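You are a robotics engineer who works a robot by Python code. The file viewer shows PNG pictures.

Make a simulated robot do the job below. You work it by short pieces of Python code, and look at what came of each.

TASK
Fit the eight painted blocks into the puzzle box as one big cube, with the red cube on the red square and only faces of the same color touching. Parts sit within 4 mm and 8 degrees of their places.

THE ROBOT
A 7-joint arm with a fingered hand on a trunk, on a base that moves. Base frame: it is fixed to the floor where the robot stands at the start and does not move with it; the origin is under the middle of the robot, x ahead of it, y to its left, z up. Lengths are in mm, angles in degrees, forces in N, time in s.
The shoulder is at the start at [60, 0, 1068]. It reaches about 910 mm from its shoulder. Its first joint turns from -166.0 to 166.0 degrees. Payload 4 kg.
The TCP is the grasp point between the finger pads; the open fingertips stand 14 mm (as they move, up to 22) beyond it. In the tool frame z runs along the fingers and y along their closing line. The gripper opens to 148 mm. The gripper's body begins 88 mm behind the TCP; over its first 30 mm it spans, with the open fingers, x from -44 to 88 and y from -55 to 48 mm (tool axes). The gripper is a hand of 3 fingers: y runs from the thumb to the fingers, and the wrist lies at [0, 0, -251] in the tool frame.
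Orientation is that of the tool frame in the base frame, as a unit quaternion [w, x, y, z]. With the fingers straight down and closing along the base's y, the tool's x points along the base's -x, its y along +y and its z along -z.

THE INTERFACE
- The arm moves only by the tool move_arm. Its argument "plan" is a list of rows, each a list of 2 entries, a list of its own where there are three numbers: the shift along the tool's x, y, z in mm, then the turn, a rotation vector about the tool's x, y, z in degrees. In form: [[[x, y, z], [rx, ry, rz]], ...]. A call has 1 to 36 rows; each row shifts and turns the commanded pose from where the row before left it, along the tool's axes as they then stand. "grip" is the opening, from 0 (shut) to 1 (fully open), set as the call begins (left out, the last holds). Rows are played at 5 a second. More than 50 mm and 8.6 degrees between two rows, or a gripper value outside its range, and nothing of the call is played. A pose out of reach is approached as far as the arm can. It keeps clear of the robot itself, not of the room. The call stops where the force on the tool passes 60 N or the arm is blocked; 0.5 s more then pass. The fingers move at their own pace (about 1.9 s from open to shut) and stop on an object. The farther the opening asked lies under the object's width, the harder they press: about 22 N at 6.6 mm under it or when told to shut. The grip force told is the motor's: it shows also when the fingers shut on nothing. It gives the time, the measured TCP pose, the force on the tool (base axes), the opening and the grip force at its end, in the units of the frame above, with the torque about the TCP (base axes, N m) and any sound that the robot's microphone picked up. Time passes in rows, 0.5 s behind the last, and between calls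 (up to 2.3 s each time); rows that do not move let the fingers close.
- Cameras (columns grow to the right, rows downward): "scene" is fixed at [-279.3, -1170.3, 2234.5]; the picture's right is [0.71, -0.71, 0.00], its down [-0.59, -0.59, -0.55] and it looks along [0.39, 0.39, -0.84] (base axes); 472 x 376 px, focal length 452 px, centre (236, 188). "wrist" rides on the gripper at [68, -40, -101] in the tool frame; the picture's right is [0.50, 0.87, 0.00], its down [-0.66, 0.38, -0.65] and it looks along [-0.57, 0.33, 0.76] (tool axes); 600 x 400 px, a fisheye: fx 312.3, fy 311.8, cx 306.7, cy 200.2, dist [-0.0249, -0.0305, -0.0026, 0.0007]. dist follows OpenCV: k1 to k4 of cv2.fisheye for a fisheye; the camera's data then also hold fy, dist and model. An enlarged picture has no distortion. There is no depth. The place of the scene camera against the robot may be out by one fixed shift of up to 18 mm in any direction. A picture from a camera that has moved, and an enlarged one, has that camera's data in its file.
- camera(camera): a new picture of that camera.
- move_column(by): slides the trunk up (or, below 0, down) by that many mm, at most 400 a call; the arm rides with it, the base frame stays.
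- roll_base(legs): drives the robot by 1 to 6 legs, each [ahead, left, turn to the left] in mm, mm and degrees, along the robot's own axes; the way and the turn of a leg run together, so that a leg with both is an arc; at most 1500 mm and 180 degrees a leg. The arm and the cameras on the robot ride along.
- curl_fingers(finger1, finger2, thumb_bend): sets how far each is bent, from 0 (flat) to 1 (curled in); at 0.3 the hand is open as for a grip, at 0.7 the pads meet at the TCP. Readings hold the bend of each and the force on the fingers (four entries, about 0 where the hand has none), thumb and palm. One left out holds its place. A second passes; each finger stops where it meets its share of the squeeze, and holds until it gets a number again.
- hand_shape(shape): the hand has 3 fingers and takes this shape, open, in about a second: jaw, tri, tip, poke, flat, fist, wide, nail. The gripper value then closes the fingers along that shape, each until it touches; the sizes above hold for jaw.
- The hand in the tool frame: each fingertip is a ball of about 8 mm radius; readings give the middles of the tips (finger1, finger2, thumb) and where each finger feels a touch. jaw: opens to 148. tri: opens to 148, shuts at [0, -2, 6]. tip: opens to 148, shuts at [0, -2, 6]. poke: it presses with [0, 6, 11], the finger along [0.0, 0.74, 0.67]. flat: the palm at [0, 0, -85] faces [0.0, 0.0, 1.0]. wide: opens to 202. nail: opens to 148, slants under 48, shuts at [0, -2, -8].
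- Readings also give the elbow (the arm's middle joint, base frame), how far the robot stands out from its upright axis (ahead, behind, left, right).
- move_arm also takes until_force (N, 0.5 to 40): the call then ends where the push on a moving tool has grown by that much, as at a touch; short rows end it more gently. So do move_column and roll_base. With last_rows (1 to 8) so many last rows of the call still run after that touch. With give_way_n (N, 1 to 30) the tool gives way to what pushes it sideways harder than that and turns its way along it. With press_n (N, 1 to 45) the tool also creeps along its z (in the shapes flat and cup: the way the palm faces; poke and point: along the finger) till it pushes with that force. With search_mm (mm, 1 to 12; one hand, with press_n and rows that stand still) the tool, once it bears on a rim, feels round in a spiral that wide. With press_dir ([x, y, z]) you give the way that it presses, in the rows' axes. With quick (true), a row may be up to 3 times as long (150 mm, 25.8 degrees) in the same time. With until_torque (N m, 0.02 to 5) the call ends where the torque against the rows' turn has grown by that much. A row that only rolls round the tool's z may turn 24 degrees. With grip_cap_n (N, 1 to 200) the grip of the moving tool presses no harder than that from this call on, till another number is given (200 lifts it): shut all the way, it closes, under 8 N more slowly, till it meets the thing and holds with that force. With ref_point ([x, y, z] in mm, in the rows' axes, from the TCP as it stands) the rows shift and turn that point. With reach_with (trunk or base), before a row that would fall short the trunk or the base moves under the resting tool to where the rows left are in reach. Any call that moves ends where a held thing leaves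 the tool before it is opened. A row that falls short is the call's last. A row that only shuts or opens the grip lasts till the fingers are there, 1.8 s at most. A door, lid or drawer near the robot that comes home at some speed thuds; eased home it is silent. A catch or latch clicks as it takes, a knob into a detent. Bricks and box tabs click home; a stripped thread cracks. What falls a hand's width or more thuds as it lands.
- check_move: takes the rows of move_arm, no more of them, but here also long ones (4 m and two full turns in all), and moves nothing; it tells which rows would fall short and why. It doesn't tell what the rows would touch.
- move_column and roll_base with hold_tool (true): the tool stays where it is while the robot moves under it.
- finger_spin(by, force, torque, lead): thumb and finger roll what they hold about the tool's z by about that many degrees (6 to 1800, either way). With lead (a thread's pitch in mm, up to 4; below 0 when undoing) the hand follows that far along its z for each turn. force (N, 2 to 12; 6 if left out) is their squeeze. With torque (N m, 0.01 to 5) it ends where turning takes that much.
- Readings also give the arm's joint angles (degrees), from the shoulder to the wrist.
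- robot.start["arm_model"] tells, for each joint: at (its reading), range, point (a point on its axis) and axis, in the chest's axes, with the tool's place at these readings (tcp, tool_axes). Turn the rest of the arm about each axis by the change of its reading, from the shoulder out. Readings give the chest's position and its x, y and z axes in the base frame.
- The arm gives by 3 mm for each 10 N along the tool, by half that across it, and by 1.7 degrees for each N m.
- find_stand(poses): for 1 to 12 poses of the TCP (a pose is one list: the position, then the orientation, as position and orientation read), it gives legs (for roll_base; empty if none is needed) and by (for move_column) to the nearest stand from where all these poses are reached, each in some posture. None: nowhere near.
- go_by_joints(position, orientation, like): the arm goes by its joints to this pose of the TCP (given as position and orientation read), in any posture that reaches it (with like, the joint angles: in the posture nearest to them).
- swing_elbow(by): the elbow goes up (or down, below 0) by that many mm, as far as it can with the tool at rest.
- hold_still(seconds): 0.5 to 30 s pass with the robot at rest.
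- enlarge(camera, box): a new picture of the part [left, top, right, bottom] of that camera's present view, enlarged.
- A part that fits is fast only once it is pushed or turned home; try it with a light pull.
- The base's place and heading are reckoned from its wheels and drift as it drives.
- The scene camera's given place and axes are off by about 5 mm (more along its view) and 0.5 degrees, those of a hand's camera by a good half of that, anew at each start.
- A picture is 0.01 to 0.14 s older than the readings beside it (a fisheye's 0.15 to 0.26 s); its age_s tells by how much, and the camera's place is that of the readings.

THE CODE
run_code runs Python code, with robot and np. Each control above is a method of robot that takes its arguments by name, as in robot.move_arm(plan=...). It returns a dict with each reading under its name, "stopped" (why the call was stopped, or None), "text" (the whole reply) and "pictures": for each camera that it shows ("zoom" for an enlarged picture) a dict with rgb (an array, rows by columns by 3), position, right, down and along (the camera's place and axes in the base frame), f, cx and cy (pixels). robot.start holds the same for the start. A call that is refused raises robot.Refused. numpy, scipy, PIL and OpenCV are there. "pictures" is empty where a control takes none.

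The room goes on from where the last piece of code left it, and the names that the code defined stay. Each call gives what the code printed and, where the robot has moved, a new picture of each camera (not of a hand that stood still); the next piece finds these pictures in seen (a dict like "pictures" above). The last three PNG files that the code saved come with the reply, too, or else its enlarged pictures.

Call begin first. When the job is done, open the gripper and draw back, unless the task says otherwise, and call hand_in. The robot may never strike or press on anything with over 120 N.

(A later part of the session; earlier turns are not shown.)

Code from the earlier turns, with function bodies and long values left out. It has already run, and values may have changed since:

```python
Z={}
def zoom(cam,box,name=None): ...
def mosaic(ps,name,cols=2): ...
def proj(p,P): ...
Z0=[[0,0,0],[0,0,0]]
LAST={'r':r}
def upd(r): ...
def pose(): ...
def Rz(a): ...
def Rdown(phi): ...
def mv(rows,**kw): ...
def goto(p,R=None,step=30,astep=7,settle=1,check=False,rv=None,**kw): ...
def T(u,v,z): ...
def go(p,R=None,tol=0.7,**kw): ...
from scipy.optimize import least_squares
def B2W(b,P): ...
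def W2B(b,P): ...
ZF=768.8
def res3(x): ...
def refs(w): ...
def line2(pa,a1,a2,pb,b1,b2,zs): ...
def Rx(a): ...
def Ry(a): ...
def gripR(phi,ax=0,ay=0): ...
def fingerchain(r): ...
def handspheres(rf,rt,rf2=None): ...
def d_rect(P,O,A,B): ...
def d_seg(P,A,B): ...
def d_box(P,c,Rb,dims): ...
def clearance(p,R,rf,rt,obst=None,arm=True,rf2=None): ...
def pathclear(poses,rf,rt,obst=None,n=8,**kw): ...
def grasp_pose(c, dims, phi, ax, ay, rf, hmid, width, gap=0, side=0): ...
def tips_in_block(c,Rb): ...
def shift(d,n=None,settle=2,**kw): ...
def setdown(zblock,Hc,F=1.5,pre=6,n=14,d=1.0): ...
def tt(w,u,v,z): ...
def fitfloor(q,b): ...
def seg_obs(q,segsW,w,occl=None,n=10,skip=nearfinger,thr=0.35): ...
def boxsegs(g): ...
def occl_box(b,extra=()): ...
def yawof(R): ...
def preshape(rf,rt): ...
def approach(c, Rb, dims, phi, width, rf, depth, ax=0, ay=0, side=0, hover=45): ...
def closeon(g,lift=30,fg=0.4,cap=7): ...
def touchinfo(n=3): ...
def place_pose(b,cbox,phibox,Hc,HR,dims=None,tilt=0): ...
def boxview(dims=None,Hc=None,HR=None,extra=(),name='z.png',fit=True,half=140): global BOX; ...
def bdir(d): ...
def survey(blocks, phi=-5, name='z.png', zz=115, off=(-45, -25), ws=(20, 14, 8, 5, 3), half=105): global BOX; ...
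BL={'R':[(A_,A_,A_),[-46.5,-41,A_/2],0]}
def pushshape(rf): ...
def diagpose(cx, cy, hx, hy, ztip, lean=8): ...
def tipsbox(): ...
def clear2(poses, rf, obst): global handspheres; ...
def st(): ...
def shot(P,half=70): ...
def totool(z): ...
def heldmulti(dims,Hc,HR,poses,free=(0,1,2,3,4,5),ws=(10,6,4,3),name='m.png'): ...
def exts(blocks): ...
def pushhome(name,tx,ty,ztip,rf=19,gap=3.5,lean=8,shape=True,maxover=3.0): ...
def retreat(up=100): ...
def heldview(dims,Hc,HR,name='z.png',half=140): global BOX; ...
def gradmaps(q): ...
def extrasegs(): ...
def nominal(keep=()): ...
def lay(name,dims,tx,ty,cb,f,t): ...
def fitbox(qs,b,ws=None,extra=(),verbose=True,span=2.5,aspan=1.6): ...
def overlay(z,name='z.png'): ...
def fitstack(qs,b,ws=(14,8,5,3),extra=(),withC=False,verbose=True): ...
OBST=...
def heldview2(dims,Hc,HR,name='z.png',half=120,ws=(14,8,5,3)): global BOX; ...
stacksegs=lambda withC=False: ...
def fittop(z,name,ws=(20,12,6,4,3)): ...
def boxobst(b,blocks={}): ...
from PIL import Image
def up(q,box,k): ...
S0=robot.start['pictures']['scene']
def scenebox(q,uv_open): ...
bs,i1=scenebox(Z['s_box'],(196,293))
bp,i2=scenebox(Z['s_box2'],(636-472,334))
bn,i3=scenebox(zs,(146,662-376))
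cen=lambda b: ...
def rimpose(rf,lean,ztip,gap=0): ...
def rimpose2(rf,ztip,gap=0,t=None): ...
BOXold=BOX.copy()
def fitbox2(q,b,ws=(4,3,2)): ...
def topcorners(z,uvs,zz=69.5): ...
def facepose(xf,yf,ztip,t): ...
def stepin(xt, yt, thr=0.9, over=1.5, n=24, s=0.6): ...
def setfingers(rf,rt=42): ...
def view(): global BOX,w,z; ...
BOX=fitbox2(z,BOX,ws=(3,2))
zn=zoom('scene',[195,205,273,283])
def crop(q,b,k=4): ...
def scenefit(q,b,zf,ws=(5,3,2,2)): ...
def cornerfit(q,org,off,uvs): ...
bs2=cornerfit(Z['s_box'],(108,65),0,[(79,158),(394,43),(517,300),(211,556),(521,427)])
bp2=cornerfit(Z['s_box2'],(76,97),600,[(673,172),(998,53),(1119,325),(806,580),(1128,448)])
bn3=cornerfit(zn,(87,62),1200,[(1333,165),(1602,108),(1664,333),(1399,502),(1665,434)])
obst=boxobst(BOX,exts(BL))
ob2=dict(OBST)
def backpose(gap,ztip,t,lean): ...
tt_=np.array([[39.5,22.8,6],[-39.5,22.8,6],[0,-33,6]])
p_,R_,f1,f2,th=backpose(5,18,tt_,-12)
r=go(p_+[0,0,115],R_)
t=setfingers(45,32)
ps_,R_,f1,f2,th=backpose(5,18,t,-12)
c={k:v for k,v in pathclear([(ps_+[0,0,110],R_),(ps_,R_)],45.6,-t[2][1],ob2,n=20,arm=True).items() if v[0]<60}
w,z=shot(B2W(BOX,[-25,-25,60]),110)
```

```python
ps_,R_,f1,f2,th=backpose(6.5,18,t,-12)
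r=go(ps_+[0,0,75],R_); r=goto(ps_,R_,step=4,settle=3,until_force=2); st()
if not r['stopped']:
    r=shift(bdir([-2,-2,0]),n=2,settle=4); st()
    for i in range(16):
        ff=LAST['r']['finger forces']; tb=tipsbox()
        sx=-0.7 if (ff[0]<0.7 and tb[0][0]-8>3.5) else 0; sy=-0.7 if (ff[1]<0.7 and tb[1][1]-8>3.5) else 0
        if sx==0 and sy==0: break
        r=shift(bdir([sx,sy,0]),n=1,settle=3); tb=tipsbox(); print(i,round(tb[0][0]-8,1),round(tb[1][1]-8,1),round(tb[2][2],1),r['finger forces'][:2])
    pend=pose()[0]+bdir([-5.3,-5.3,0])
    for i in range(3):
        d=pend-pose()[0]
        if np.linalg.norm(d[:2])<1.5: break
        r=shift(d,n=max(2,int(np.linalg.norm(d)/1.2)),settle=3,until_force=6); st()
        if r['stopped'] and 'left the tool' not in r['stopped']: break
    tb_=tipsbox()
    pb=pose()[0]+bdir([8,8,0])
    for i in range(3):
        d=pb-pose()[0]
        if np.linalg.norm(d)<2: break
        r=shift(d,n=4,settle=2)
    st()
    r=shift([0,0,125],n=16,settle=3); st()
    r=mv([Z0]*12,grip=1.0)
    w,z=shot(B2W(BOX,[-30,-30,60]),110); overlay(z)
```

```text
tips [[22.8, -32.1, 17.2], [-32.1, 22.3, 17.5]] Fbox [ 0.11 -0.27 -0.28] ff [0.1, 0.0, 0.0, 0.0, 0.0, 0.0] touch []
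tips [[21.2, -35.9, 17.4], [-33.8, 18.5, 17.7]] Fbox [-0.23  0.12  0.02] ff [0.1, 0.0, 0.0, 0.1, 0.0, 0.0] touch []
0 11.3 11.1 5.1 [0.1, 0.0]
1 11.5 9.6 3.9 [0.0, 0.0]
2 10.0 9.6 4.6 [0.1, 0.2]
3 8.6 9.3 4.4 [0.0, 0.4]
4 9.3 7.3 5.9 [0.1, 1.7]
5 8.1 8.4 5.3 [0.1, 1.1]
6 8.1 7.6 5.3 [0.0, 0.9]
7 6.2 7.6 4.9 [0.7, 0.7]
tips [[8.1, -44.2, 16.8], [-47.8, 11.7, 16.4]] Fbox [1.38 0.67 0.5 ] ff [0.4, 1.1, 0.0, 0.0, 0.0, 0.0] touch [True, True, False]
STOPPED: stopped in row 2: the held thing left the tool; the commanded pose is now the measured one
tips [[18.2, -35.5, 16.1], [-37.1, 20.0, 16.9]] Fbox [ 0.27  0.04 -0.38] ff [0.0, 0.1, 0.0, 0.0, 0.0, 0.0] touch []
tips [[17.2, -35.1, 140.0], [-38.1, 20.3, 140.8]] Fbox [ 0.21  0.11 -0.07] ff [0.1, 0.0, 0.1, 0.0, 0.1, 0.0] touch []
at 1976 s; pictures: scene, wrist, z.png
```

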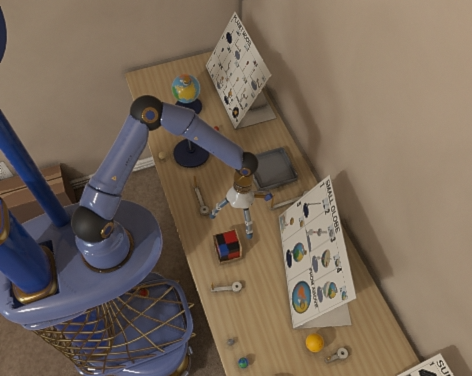

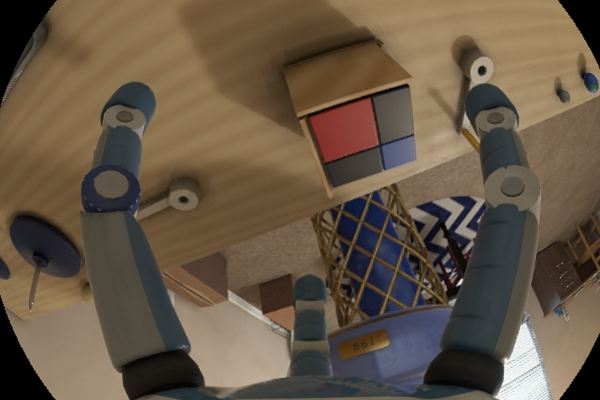

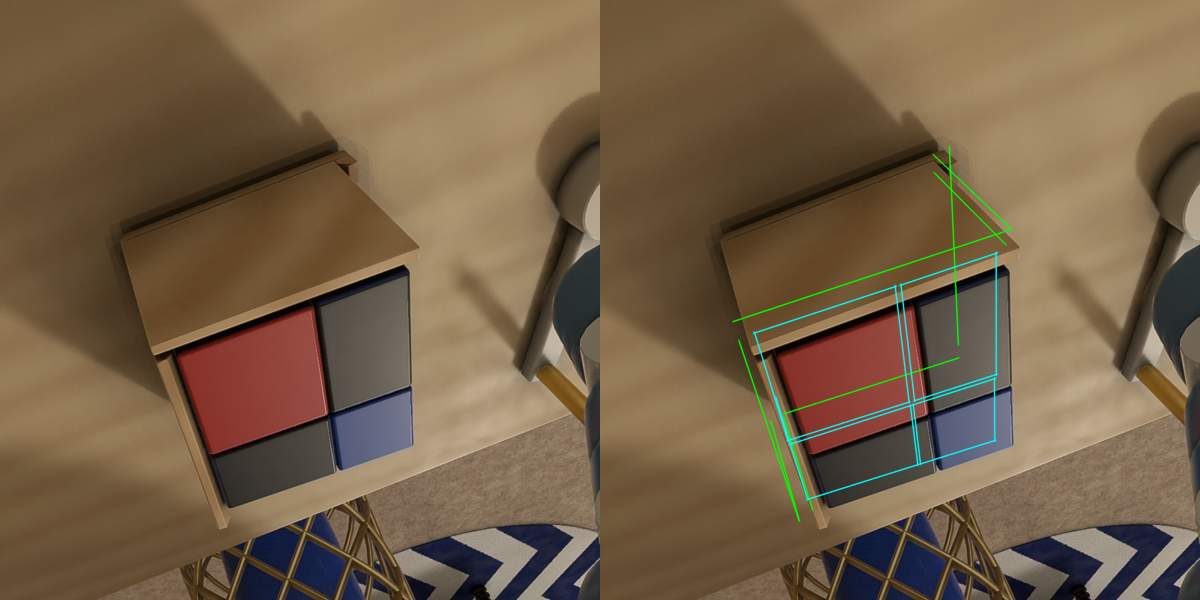

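```python
o=B2W(BOX,[-6,-4.5,0]); BOX=np.array([o[0],o[1],ZF,BOX[3]])
r=go(B2W(BOX,[-10,-10,165]),Rdown(-280)); print(r['stopped'])
r=go(B2W(BOX,[-35,-35,160]),Rdown(-200)); print(r['stopped'])
r=go(B2W(BOX,[-40,-40,140]),Rdown(-100)); print(r['stopped'])
w,z=shot(B2W(BOX,[-35,-35,50]),90)
b=fitstack([z],BOX,ws=(20,14,8,5,3),withC=True)
BOX=fitbox2(z,b,ws=(5,3,2))
for k,c in dict(F=(-20,-20),L1=(-55,-20),L2=(-20,-55),C=(-55,-55)).items(): BL[k][1]=np.r_[c,55.6]; BL[k][2]=0
for n in ('F','L1','L2','C'): fittop(z,n,ws=(14,8,5,3,3))
dd=cen(BOX)-cen(BOXold); print('from start',np.linalg.norm(cen(bs)-cen(bn)-dd).round(1),'from slid place',np.linalg.norm(cen(bp)-cen(bn)-dd).round(1))
im=overlay(z)
```

```text
None
None
None
stack fit [ 238.08 -609.31  768.8   -27.39] 79 0.58
box [ 237.11 -609.5   768.8   -27.68] 64 0.7859078986501089
F [-19.25 -18.74  -0.03]
L1 [-54.66 -19.56   0.06]
L2 [-19.15 -54.06   0.08]
C [-54.4  -54.16   0.41]
from start 44.6 from slid place 39.7
at 1992 s; pictures: scene, wrist, z.png
```

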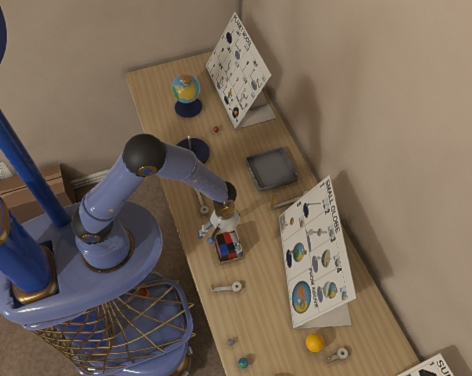

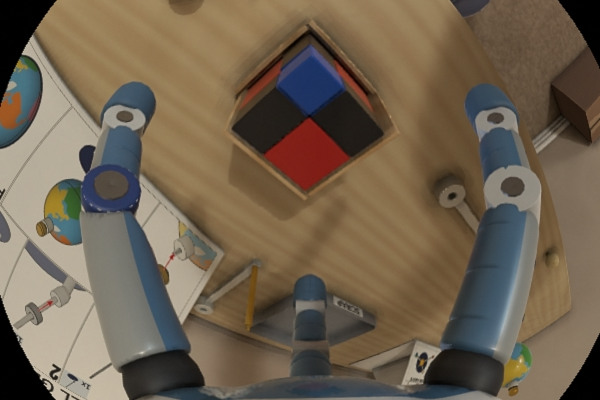

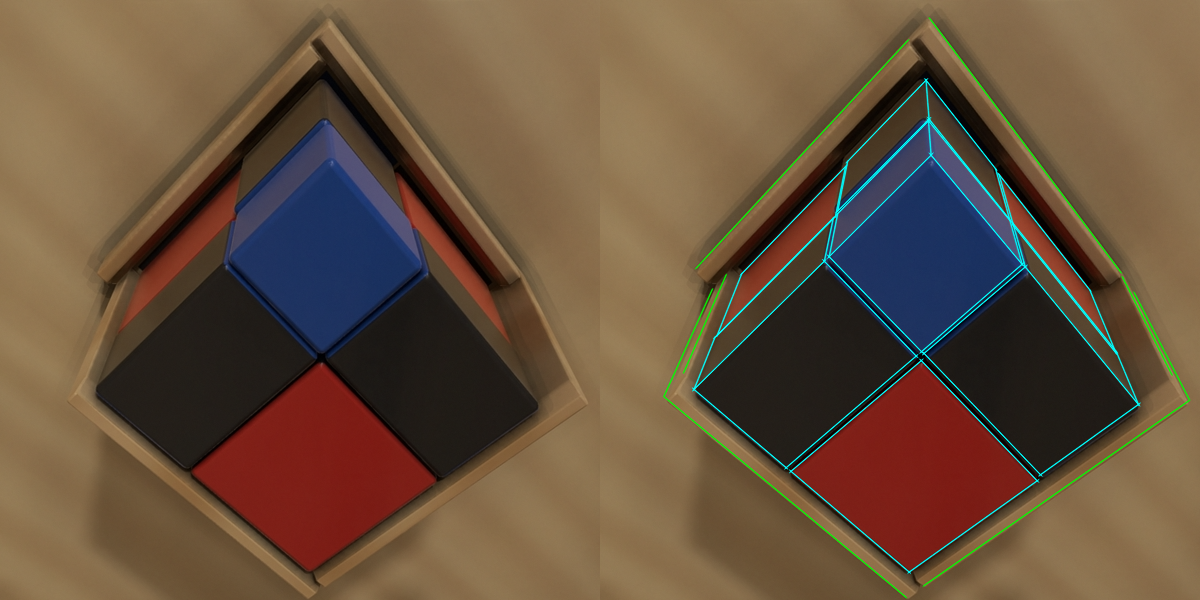

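```python
r=go(B2W(BOX,[-40,-30,230]),Rdown(-110)); print(r['stopped'])
r=go(T(345,-440,1050),Rdown(-130)); print(r['stopped'],r['position'],r['finger_gap'])
r=upd(robot.hold_still(seconds=2))
zn=zoom('scene',[195,205,273,283])
now=robot.camera(camera='scene')['pictures']['scene']
im=np.concatenate([up(S0,(110,0,472,376),2),up(now,(110,0,472,376),2)],1); Image.fromarray(im).save('cmp.png')
bn2=bn.copy(); bn2[:2]+=BOX[:2]-BOXold[:2]; bn2[3]=-29
mosaic([crop(zn,bn2)],'m.png',cols=1)
```

```text
None
None [130.5, -543.5, 1050.3] 147.5
77 71
at 2000 s; pictures: scene, wrist, cmp.png, m.png
```

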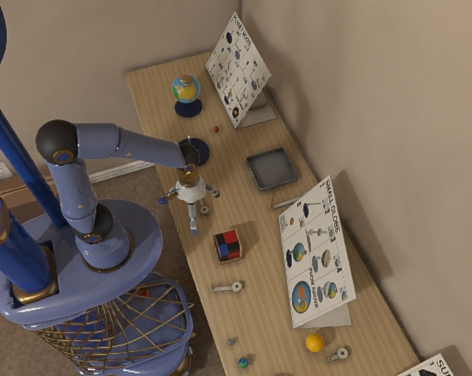

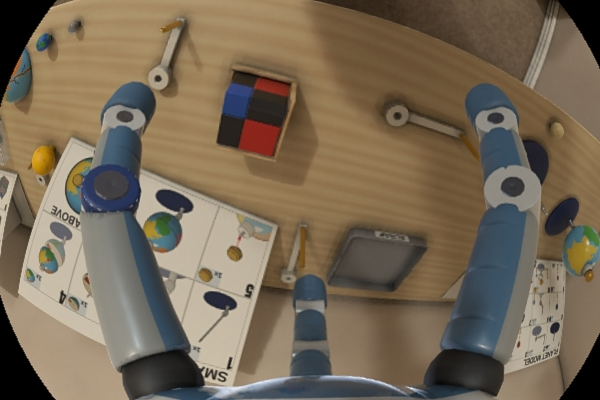

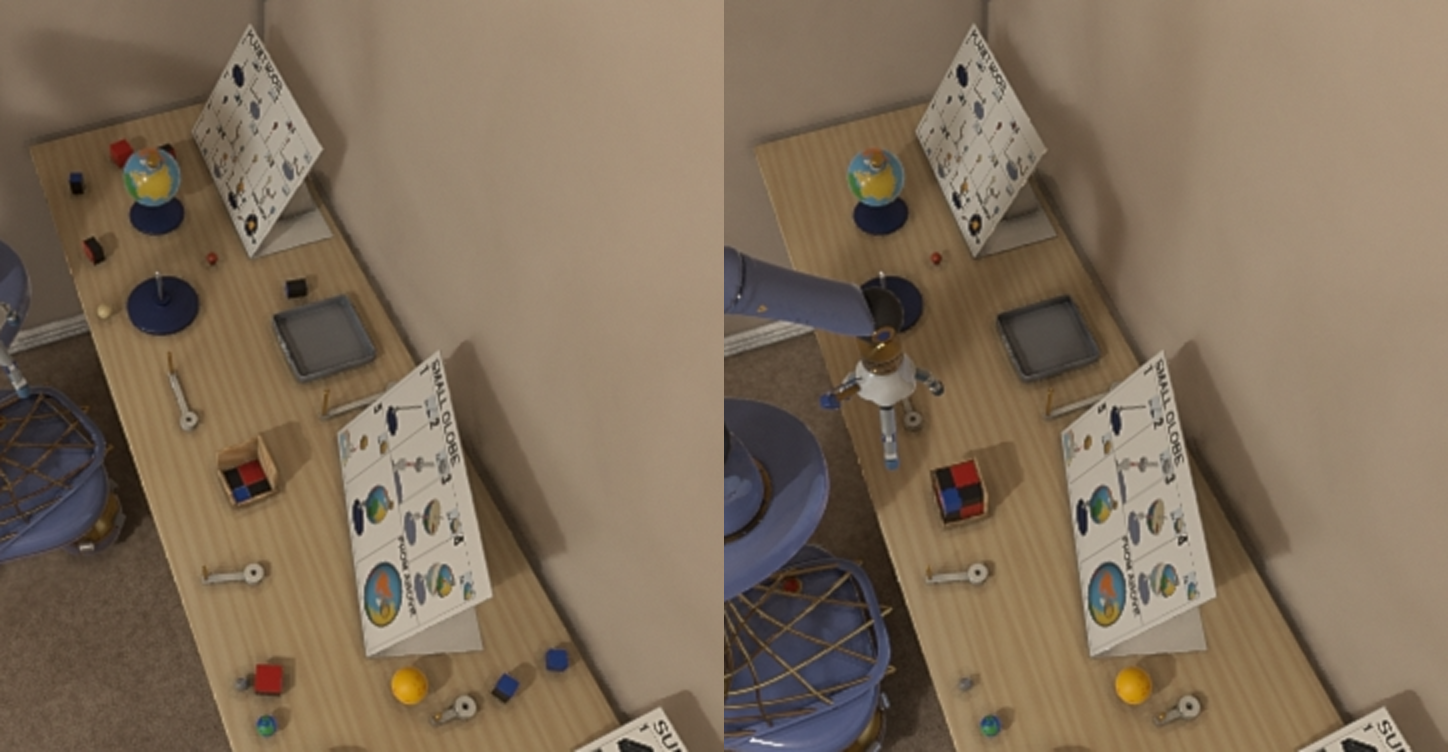

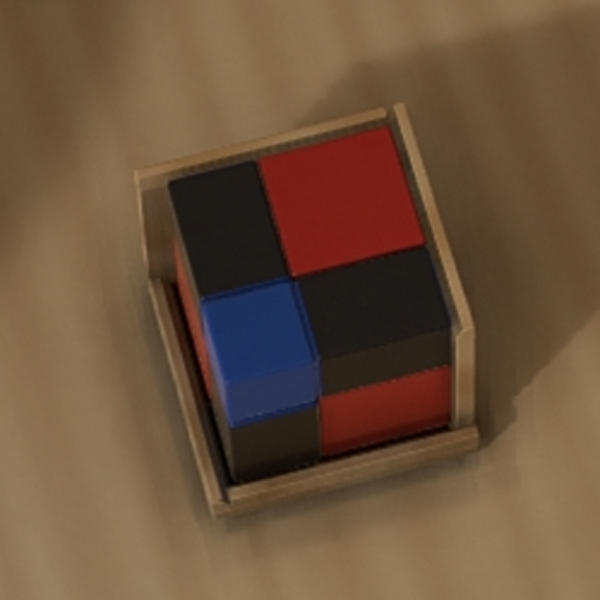

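```python
bn4=cornerfit(zn,(77,71),0,[(135,171),(404,102),(473,326),(215,505),(477,426)])
print('centre from start',np.linalg.norm(cen(bs2)-cen(bn4)),'from slid',np.linalg.norm(cen(bp2)-cen(bn4)),'turn',bn4[3]-bs2[3])
print('closed corner from start',np.linalg.norm(bs2[:2]-bn4[:2]),'from slid',np.linalg.norm(bp2[:2]-bn4[:2]))
```

```text
[ 235.43 -646.59  768.8   -28.52] [ 187.56 -660.75] 3.0
centre from start 44.84432280726801 from slid 43.0889992360968 turn -6.662442670165497
closed corner from start 44.983235526673774 from slid 43.337673679346096
at 2000 s; pictures: none, as the robot has not moved
```

Request:
hand_in()

```text
Handed in.
```

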